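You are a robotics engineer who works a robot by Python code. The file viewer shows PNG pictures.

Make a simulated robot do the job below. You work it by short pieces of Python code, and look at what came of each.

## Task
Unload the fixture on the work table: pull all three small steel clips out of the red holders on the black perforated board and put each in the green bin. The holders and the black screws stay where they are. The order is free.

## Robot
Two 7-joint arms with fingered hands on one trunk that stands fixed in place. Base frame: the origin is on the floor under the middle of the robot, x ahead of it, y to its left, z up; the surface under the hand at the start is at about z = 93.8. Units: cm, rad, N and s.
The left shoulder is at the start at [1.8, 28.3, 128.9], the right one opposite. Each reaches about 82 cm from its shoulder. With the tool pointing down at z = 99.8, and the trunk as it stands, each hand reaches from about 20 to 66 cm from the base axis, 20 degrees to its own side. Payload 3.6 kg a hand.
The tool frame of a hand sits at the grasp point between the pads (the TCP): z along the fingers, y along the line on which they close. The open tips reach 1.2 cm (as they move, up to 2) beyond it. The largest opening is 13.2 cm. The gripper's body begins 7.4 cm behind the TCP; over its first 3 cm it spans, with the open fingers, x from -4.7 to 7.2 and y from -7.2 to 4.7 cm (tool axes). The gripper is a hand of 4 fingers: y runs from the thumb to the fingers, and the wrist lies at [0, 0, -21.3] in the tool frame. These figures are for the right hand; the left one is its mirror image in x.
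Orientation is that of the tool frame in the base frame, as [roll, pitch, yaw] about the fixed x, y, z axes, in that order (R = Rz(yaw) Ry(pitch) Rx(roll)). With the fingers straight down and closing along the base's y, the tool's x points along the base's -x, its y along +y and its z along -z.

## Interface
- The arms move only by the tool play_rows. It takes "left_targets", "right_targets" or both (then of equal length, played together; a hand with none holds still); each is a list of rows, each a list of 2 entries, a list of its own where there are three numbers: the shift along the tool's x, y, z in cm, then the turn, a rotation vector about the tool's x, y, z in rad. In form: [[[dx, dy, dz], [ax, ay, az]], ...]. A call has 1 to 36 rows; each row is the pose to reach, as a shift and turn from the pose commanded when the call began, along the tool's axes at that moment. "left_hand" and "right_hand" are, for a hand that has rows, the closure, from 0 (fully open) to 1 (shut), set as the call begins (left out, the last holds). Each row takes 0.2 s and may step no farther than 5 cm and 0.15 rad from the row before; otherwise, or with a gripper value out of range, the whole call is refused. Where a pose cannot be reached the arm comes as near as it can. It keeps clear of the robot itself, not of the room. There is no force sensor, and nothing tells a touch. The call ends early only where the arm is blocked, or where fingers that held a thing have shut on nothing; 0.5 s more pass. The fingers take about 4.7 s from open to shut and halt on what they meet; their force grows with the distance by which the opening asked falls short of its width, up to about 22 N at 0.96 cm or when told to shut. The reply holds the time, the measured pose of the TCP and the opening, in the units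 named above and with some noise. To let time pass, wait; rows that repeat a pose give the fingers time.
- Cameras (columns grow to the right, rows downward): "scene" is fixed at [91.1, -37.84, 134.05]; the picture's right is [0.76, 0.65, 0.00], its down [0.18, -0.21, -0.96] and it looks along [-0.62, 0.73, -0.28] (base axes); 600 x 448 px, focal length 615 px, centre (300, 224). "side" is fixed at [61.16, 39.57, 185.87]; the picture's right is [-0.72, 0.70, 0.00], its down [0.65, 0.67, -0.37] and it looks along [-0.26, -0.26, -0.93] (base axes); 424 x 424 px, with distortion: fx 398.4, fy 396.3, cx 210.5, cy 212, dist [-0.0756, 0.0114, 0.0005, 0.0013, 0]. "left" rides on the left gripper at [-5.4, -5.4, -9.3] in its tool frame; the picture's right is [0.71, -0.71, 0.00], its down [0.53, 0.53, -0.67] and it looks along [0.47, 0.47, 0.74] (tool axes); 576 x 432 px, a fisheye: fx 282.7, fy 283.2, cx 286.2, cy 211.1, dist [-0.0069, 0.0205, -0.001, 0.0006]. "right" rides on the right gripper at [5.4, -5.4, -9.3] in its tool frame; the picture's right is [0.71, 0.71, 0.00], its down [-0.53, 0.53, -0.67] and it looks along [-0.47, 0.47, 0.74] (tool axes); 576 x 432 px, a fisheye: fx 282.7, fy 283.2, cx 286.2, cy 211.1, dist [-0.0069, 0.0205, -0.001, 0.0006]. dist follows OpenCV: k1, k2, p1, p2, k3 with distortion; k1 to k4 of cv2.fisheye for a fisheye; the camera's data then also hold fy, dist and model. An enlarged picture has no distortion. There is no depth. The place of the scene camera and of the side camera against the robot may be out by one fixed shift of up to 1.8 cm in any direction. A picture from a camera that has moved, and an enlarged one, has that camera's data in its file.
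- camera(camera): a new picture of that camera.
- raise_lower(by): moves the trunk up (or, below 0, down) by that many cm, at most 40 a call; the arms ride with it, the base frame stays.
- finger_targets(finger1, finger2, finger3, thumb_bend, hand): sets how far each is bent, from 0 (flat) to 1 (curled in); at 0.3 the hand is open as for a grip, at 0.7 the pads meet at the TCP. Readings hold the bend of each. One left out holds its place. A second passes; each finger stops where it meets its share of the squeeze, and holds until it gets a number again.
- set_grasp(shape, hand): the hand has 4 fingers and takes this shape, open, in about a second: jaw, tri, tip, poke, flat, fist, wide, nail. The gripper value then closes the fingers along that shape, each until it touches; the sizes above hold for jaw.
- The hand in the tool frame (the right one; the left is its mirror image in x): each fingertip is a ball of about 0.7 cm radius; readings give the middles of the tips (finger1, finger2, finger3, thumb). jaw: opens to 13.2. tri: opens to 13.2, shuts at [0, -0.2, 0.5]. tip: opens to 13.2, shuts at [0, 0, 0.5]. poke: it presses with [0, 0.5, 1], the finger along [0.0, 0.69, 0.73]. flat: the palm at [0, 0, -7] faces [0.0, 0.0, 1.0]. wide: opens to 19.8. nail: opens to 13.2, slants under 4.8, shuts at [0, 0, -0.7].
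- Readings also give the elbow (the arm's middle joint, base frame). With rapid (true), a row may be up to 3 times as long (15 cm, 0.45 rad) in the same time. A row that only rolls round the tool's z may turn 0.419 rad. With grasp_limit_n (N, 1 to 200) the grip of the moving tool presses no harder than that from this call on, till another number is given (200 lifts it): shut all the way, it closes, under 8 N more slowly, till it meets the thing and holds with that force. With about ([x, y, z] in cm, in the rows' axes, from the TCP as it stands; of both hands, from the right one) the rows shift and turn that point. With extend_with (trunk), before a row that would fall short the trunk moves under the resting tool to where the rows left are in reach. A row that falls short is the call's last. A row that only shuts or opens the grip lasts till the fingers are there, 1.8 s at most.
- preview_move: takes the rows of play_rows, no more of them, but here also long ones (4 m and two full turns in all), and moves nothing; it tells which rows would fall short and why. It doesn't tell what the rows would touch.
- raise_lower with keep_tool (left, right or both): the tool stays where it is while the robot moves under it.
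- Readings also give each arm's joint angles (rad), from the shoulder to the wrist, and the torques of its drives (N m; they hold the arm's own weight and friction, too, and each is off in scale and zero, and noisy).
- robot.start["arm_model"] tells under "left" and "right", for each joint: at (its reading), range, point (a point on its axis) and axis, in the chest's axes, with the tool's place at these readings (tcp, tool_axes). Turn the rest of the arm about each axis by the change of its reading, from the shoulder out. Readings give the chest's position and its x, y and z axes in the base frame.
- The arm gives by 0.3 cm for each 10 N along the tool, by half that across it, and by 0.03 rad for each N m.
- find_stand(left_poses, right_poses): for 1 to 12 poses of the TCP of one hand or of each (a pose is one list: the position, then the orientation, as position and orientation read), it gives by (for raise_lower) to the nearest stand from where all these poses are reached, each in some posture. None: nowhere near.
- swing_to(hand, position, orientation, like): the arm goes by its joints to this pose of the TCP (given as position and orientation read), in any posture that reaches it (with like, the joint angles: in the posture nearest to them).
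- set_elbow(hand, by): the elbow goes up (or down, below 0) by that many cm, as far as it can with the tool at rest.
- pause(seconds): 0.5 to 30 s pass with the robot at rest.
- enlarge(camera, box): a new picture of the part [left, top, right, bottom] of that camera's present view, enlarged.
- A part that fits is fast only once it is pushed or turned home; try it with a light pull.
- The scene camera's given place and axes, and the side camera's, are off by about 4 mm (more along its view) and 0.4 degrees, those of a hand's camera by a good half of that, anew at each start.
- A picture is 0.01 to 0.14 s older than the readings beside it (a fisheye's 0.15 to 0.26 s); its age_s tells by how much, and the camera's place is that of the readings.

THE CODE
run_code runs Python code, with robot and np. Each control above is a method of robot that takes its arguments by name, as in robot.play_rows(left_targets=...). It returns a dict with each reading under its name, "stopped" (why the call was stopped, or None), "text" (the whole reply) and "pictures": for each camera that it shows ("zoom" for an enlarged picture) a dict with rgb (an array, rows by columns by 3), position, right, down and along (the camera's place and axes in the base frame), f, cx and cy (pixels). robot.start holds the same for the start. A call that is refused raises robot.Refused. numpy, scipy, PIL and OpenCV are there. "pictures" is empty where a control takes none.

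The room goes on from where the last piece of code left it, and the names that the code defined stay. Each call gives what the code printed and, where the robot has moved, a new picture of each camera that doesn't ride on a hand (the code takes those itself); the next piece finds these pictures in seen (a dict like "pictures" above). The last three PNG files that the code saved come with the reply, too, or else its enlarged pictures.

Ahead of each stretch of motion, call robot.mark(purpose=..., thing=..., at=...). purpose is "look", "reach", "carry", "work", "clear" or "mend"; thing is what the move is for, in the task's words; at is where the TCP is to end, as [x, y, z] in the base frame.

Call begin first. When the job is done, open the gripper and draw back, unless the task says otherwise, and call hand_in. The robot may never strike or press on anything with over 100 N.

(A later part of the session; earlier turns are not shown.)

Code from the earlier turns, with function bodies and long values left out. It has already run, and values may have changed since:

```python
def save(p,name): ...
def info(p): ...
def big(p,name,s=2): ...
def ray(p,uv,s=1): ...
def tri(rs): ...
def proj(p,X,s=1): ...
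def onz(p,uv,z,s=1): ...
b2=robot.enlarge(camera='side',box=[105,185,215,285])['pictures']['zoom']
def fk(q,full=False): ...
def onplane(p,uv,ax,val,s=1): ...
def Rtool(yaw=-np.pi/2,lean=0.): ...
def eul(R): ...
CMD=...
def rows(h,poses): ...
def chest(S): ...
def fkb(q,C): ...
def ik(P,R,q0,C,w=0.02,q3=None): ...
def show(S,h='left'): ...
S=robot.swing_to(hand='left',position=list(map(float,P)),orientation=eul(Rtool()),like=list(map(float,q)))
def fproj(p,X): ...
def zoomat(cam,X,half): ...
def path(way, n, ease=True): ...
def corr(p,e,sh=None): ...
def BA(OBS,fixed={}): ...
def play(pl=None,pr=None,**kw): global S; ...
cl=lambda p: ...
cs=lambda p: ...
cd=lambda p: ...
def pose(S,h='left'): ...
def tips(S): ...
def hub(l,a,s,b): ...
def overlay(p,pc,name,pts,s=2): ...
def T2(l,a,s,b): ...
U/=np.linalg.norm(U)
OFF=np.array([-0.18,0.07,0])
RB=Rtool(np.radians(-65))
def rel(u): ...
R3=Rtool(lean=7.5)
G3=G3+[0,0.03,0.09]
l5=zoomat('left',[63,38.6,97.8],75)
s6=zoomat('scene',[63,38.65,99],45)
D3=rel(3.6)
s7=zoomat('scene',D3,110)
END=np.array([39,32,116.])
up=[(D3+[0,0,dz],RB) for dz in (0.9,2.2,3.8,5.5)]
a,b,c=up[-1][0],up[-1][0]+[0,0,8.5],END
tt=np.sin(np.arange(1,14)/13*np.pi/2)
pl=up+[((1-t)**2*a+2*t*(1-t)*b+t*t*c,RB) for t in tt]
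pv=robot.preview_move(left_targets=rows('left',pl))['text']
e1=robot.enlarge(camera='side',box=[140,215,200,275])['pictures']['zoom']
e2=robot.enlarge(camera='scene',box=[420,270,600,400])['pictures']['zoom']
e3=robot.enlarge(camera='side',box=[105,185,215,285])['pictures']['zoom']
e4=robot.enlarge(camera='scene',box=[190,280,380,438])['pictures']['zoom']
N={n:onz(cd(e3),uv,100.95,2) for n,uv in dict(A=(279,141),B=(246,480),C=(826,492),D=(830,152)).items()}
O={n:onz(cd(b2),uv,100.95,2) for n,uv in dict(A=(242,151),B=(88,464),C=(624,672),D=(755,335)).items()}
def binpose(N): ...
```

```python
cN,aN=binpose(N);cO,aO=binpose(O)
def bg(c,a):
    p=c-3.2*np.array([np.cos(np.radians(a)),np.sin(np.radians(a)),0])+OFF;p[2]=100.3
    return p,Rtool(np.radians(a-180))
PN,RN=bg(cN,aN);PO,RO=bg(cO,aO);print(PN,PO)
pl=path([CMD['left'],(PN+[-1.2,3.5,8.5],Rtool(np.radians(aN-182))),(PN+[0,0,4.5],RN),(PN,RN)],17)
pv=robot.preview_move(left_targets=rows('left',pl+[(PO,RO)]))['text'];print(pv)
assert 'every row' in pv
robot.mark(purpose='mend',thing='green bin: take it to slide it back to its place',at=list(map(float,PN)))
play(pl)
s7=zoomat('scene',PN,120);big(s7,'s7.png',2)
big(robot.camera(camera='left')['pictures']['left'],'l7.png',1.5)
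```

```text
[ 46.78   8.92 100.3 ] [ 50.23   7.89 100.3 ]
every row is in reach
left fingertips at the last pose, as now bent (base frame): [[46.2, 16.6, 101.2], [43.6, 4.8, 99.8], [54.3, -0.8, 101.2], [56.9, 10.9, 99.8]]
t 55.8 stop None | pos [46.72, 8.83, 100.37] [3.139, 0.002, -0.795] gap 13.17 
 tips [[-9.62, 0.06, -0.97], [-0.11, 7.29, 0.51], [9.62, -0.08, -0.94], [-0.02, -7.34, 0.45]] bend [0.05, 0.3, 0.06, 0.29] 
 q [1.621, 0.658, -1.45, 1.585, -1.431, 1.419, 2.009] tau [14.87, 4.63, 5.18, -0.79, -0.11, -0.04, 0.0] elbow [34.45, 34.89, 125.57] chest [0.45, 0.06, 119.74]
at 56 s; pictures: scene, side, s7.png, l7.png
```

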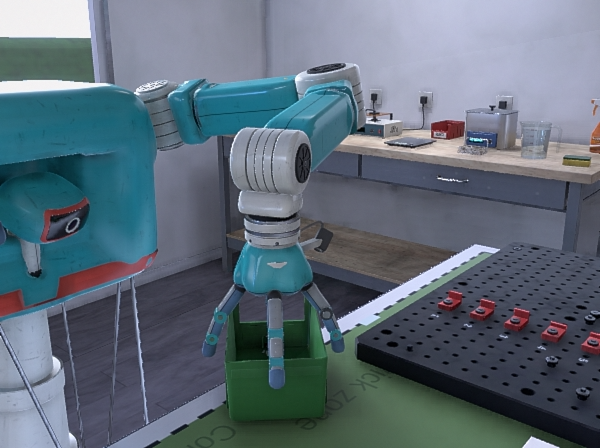

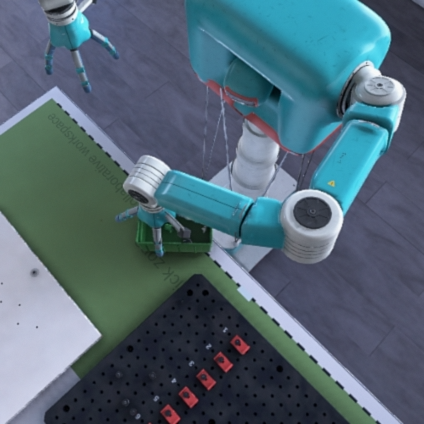

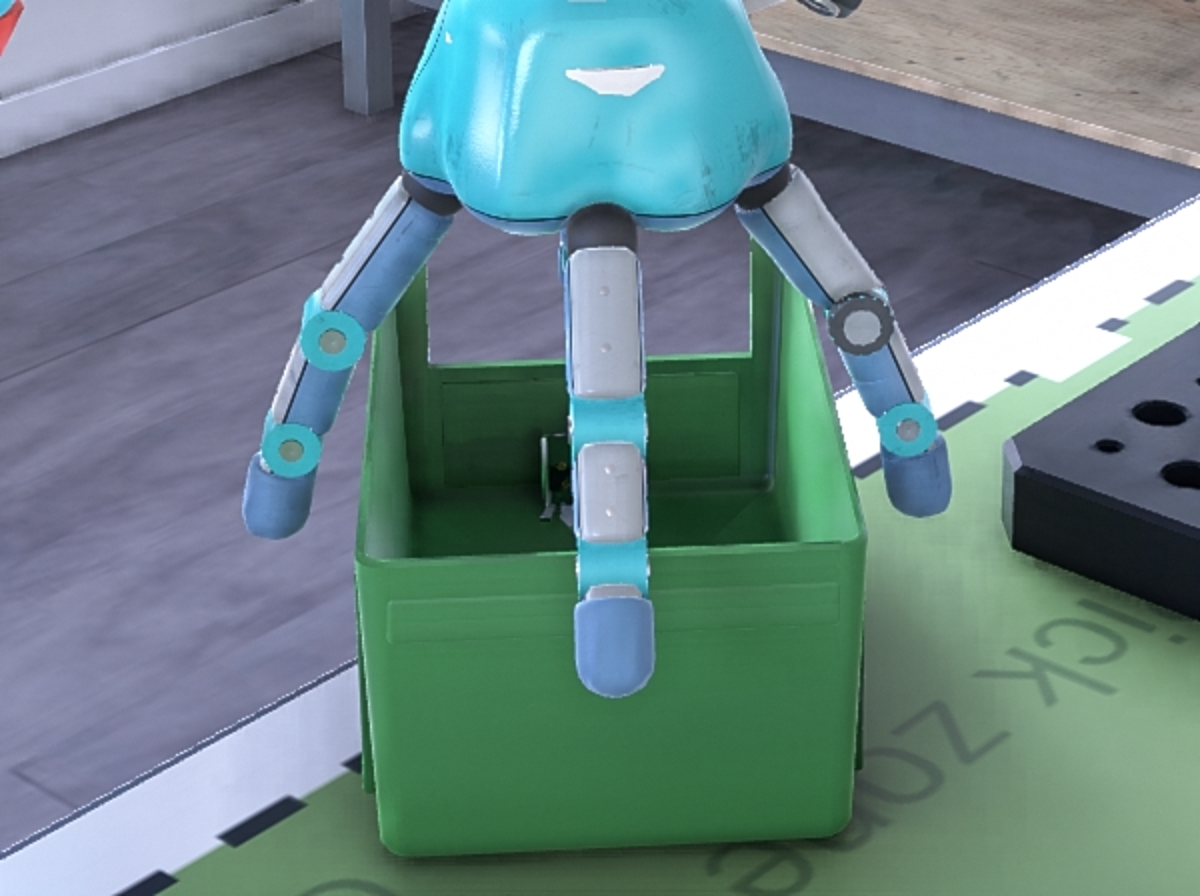

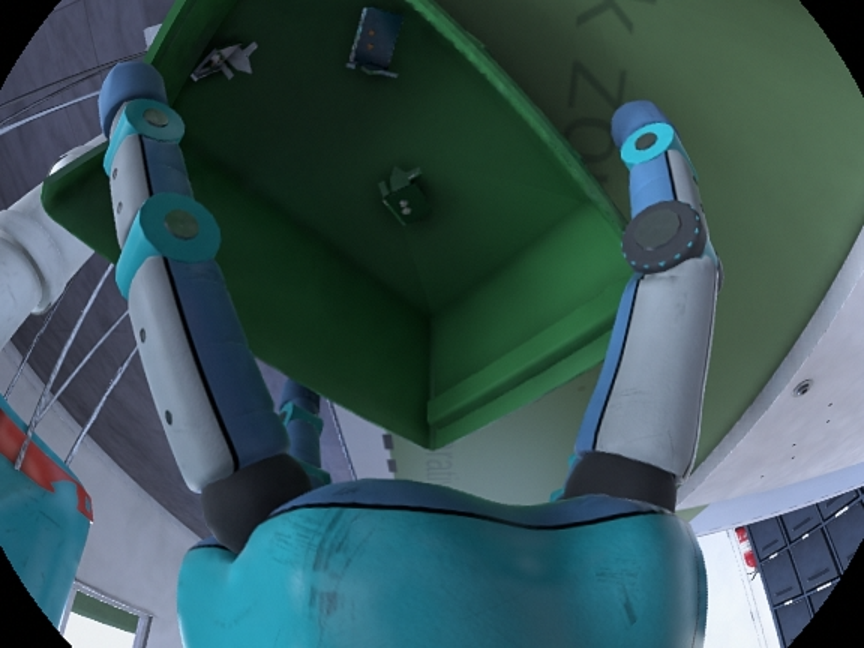

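```python
play([(PN,RN)],left_hand=1-9.6/13.2,grasp_limit_n=8)
s7=zoomat('scene',PN,120);big(s7,'s7.png',1.5)
assert 10.0<S['left_finger_gap']<11.3
robot.mark(purpose='mend',thing='green bin: slide it back to its place',at=list(map(float,PO)))
play(path([CMD['left'],(PO,RO)],11))
s8=robot.enlarge(camera='scene',box=[210,290,400,448])['pictures']['zoom'];big(s8,'s8.png',1.5)
e3=robot.enlarge(camera='side',box=[105,185,215,285])['pictures']['zoom'];big(e3,'e3.png',2)
```

```text
t 57.3 stop None | pos [46.72, 8.86, 100.39] [3.137, 0.0, -0.795] gap 10.44 
 tips [[-8.77, 0.05, -0.27], [-0.03, 5.6, 0.61], [8.66, 0.06, -0.2], [-0.01, -6.15, 0.63]] bend [0.15, 0.4, 0.16, 0.38] 
 q [1.621, 0.66, -1.449, 1.585, -1.431, 1.419, 2.009] tau [14.83, 4.65, 5.6, -1.01, -0.03, -0.03, -0.06] elbow [34.57, 35.27, 125.4] chest [0.45, 0.07, 119.74]
t 59.8 stop None | pos [50.28, 7.89, 100.3] [3.137, 0.003, -1.139] gap 10.82 
 tips [[-7.43, 0.03, 0.39], [0.03, 5.67, 0.51], [7.46, -0.01, 0.4], [-0.01, -6.15, 0.63]] bend [0.28, 0.4, 0.27, 0.35] 
 q [1.618, 0.572, -1.435, 1.386, -1.433, 1.45, 1.553] tau [15.49, 4.28, 5.05, -0.85, -0.18, -0.05, -0.02] elbow [35.07, 32.69, 125.01] chest [0.45, 0.07, 119.74]
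at 60 s; pictures: scene, side, s7.png, s8.png, e3.png
```

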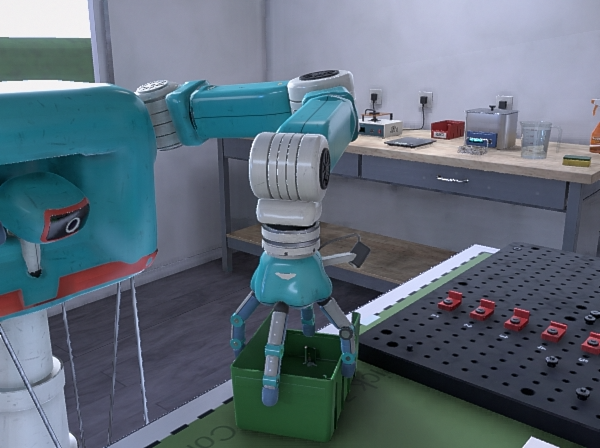

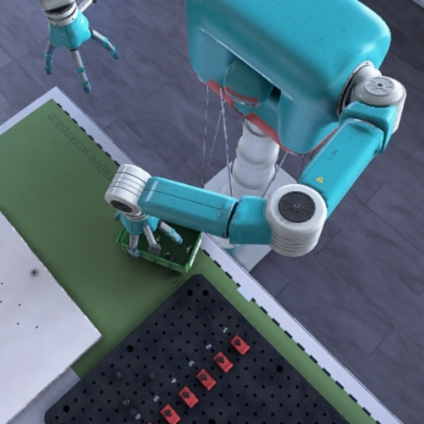

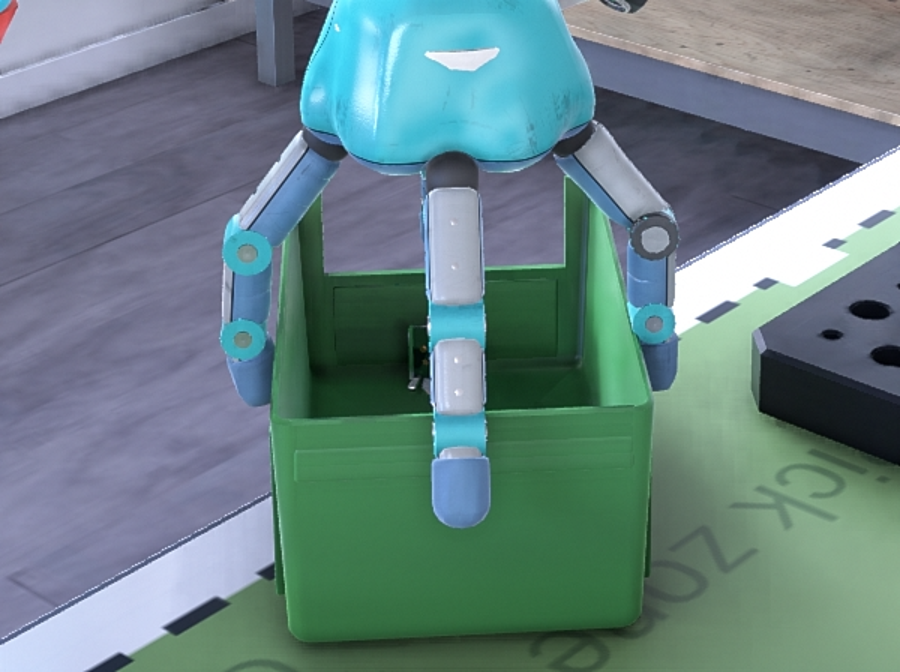

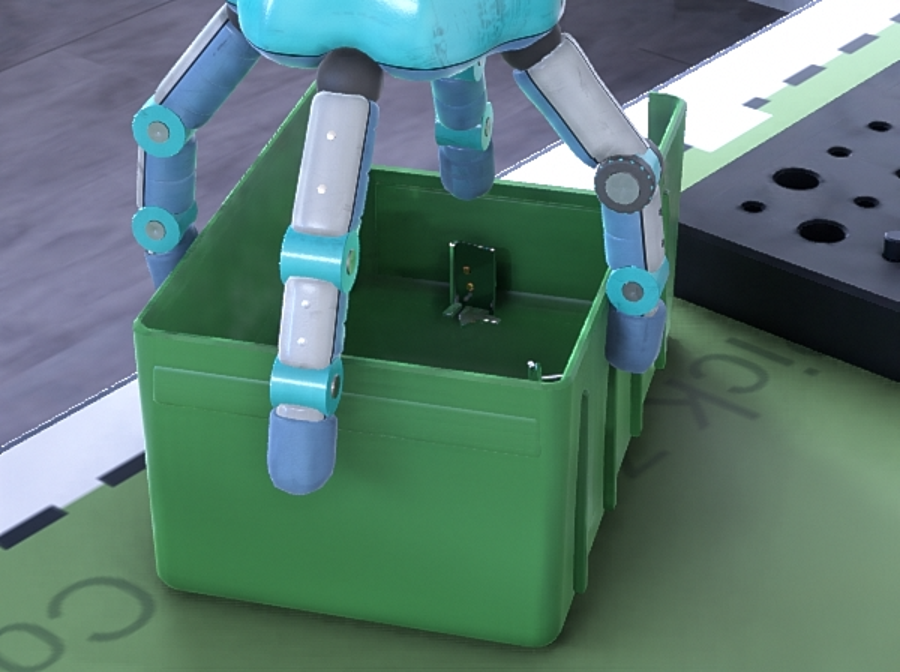

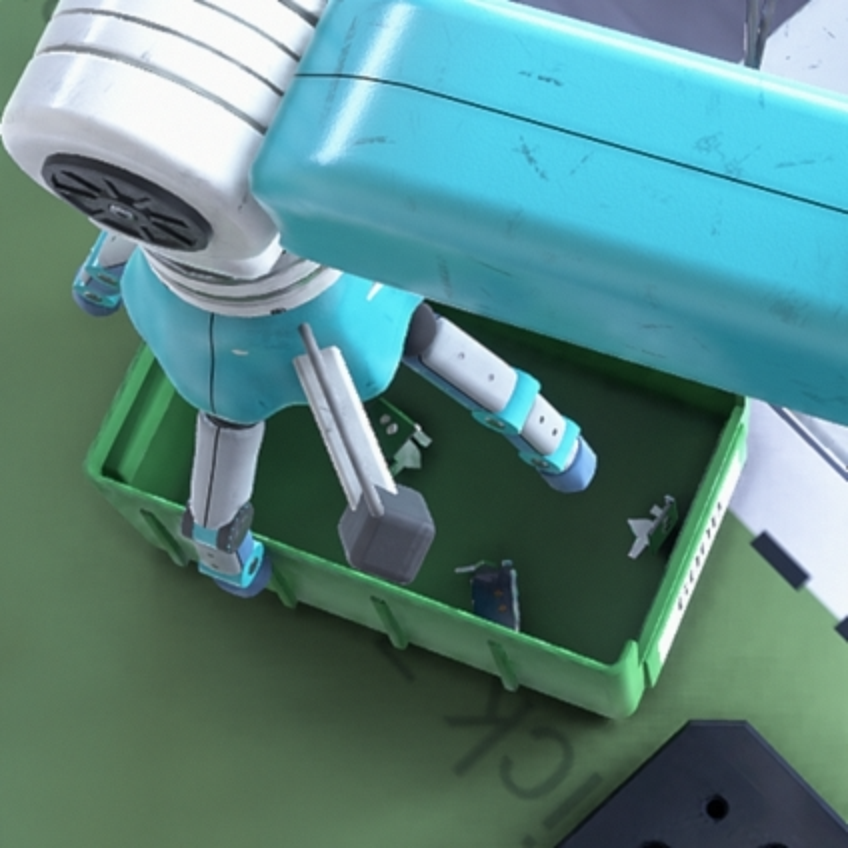

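```python
END=np.array([41,24,116.])
robot.mark(purpose='clear',thing='green bin',at=list(map(float,END)))
play([(PO,RO)],left_hand=0.0)
assert S['left_finger_gap']>12.8
play(path([CMD['left'],(PO+[0,0,5],RO),(PO+[-1.5,2.5,9.5],RO),(END,RO)],14))
e3=robot.enlarge(camera='side',box=[105,185,215,285])['pictures']['zoom'];big(e3,'e3.png',2)
s8=robot.enlarge(camera='scene',box=[210,290,400,448])['pictures']['zoom'];big(s8,'s8.png',1.5)
e2=robot.enlarge(camera='side',box=[90,300,270,424])['pictures']['zoom'];big(e2,'e2.png',2)
```

```text
t 61.2 stop None | pos [50.22, 7.9, 100.24] [3.139, 0.003, -1.141] gap 13.16 
 tips [[-9.49, -0.02, -0.77], [0.05, 7.29, 0.56], [9.33, 0.0, -0.55], [-0.02, -7.26, 0.52]] bend [0.07, 0.3, 0.08, 0.3] 
 q [1.618, 0.571, -1.435, 1.384, -1.435, 1.45, 1.553] tau [16.21, 4.67, 5.27, -1.0, -0.07, -0.04, -0.06] elbow [35.15, 32.29, 124.72] chest [0.46, 0.07, 119.74]
t 64.3 stop None | pos [41.16, 23.99, 116.05] [3.139, 0.003, -1.141] gap 13.22 
 tips [[-9.6, 0.02, -0.85], [0.05, 7.29, 0.56], [9.16, -0.01, -0.62], [0.01, -7.35, 0.51]] bend [0.05, 0.3, 0.09, 0.3] 
 q [1.731, 1.201, -1.237, 1.89, -1.182, 1.698, 1.527] tau [11.72, 2.4, 4.89, -2.12, -0.03, 0.08, -0.04] elbow [25.71, 48.11, 132.86] chest [0.43, 0.08, 119.74]
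at 64 s; pictures: scene, side, e3.png, s8.png, e2.png
```

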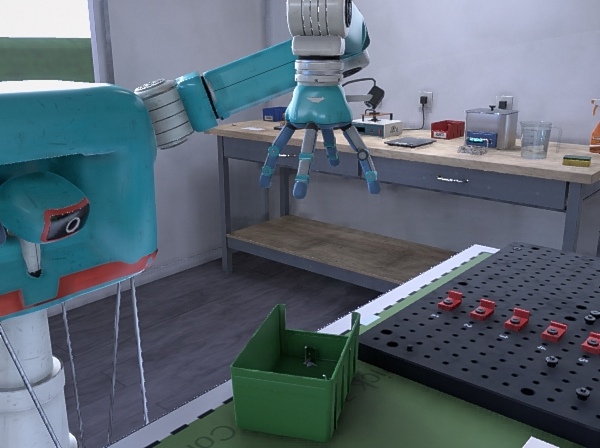

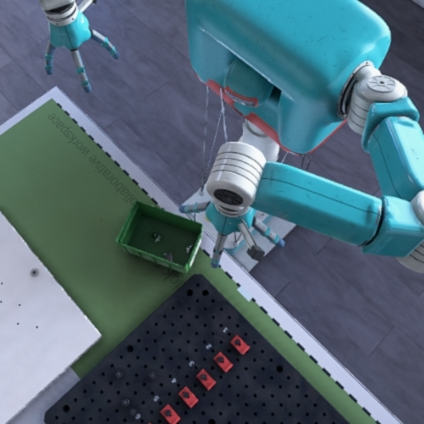

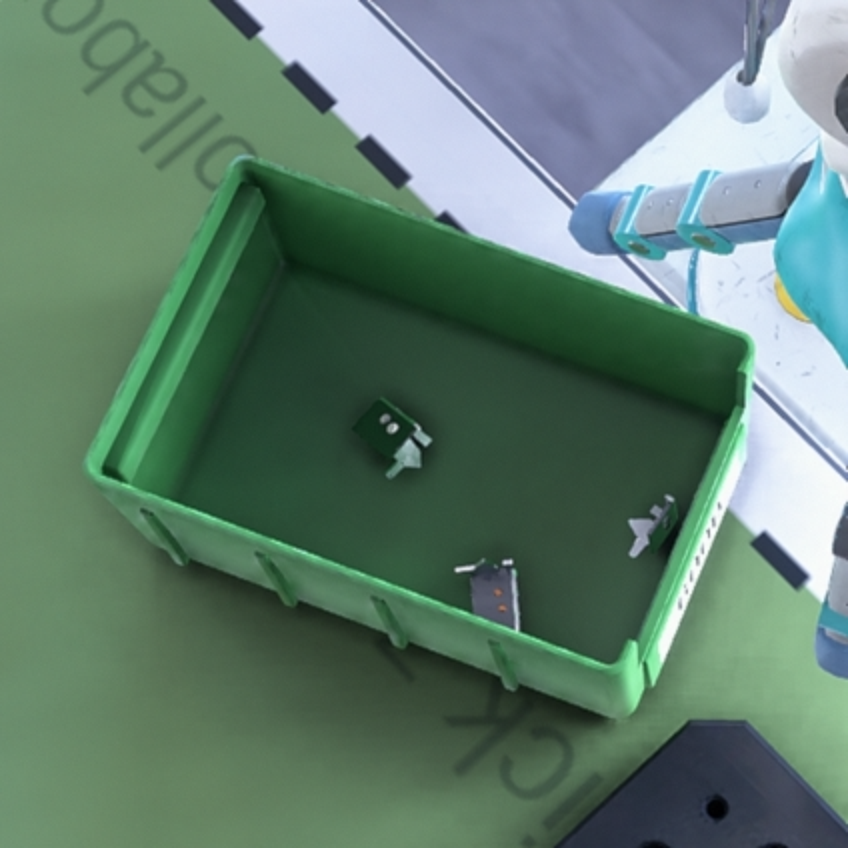

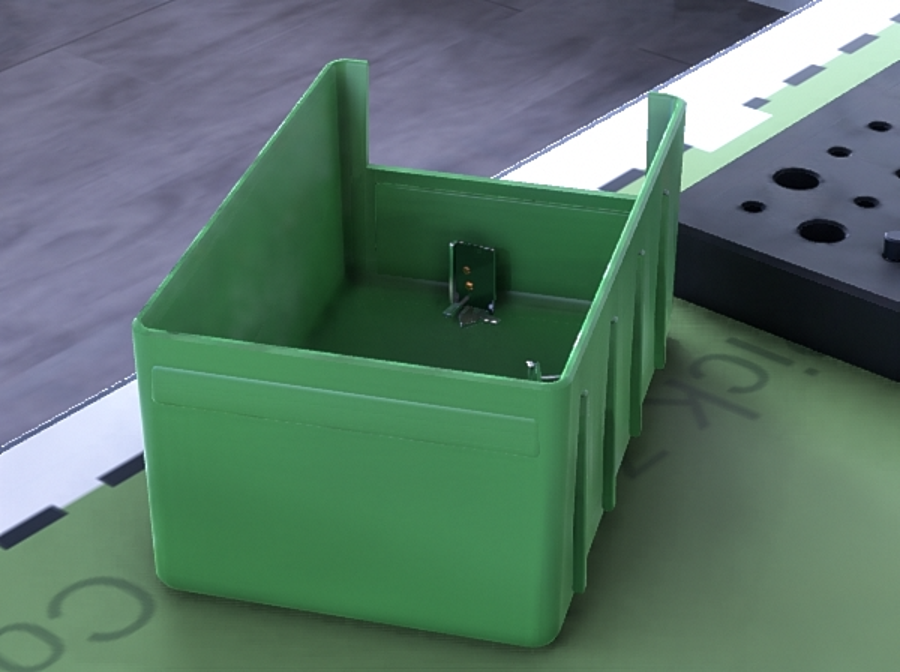

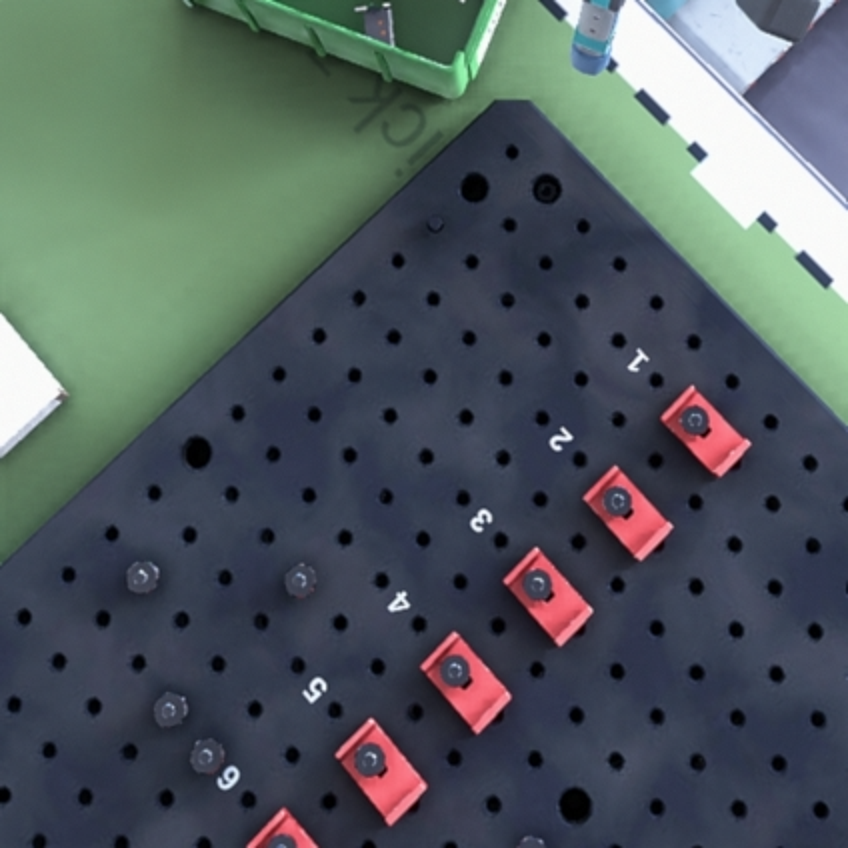

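Request:
hand_in()

```text
Handed in.
```

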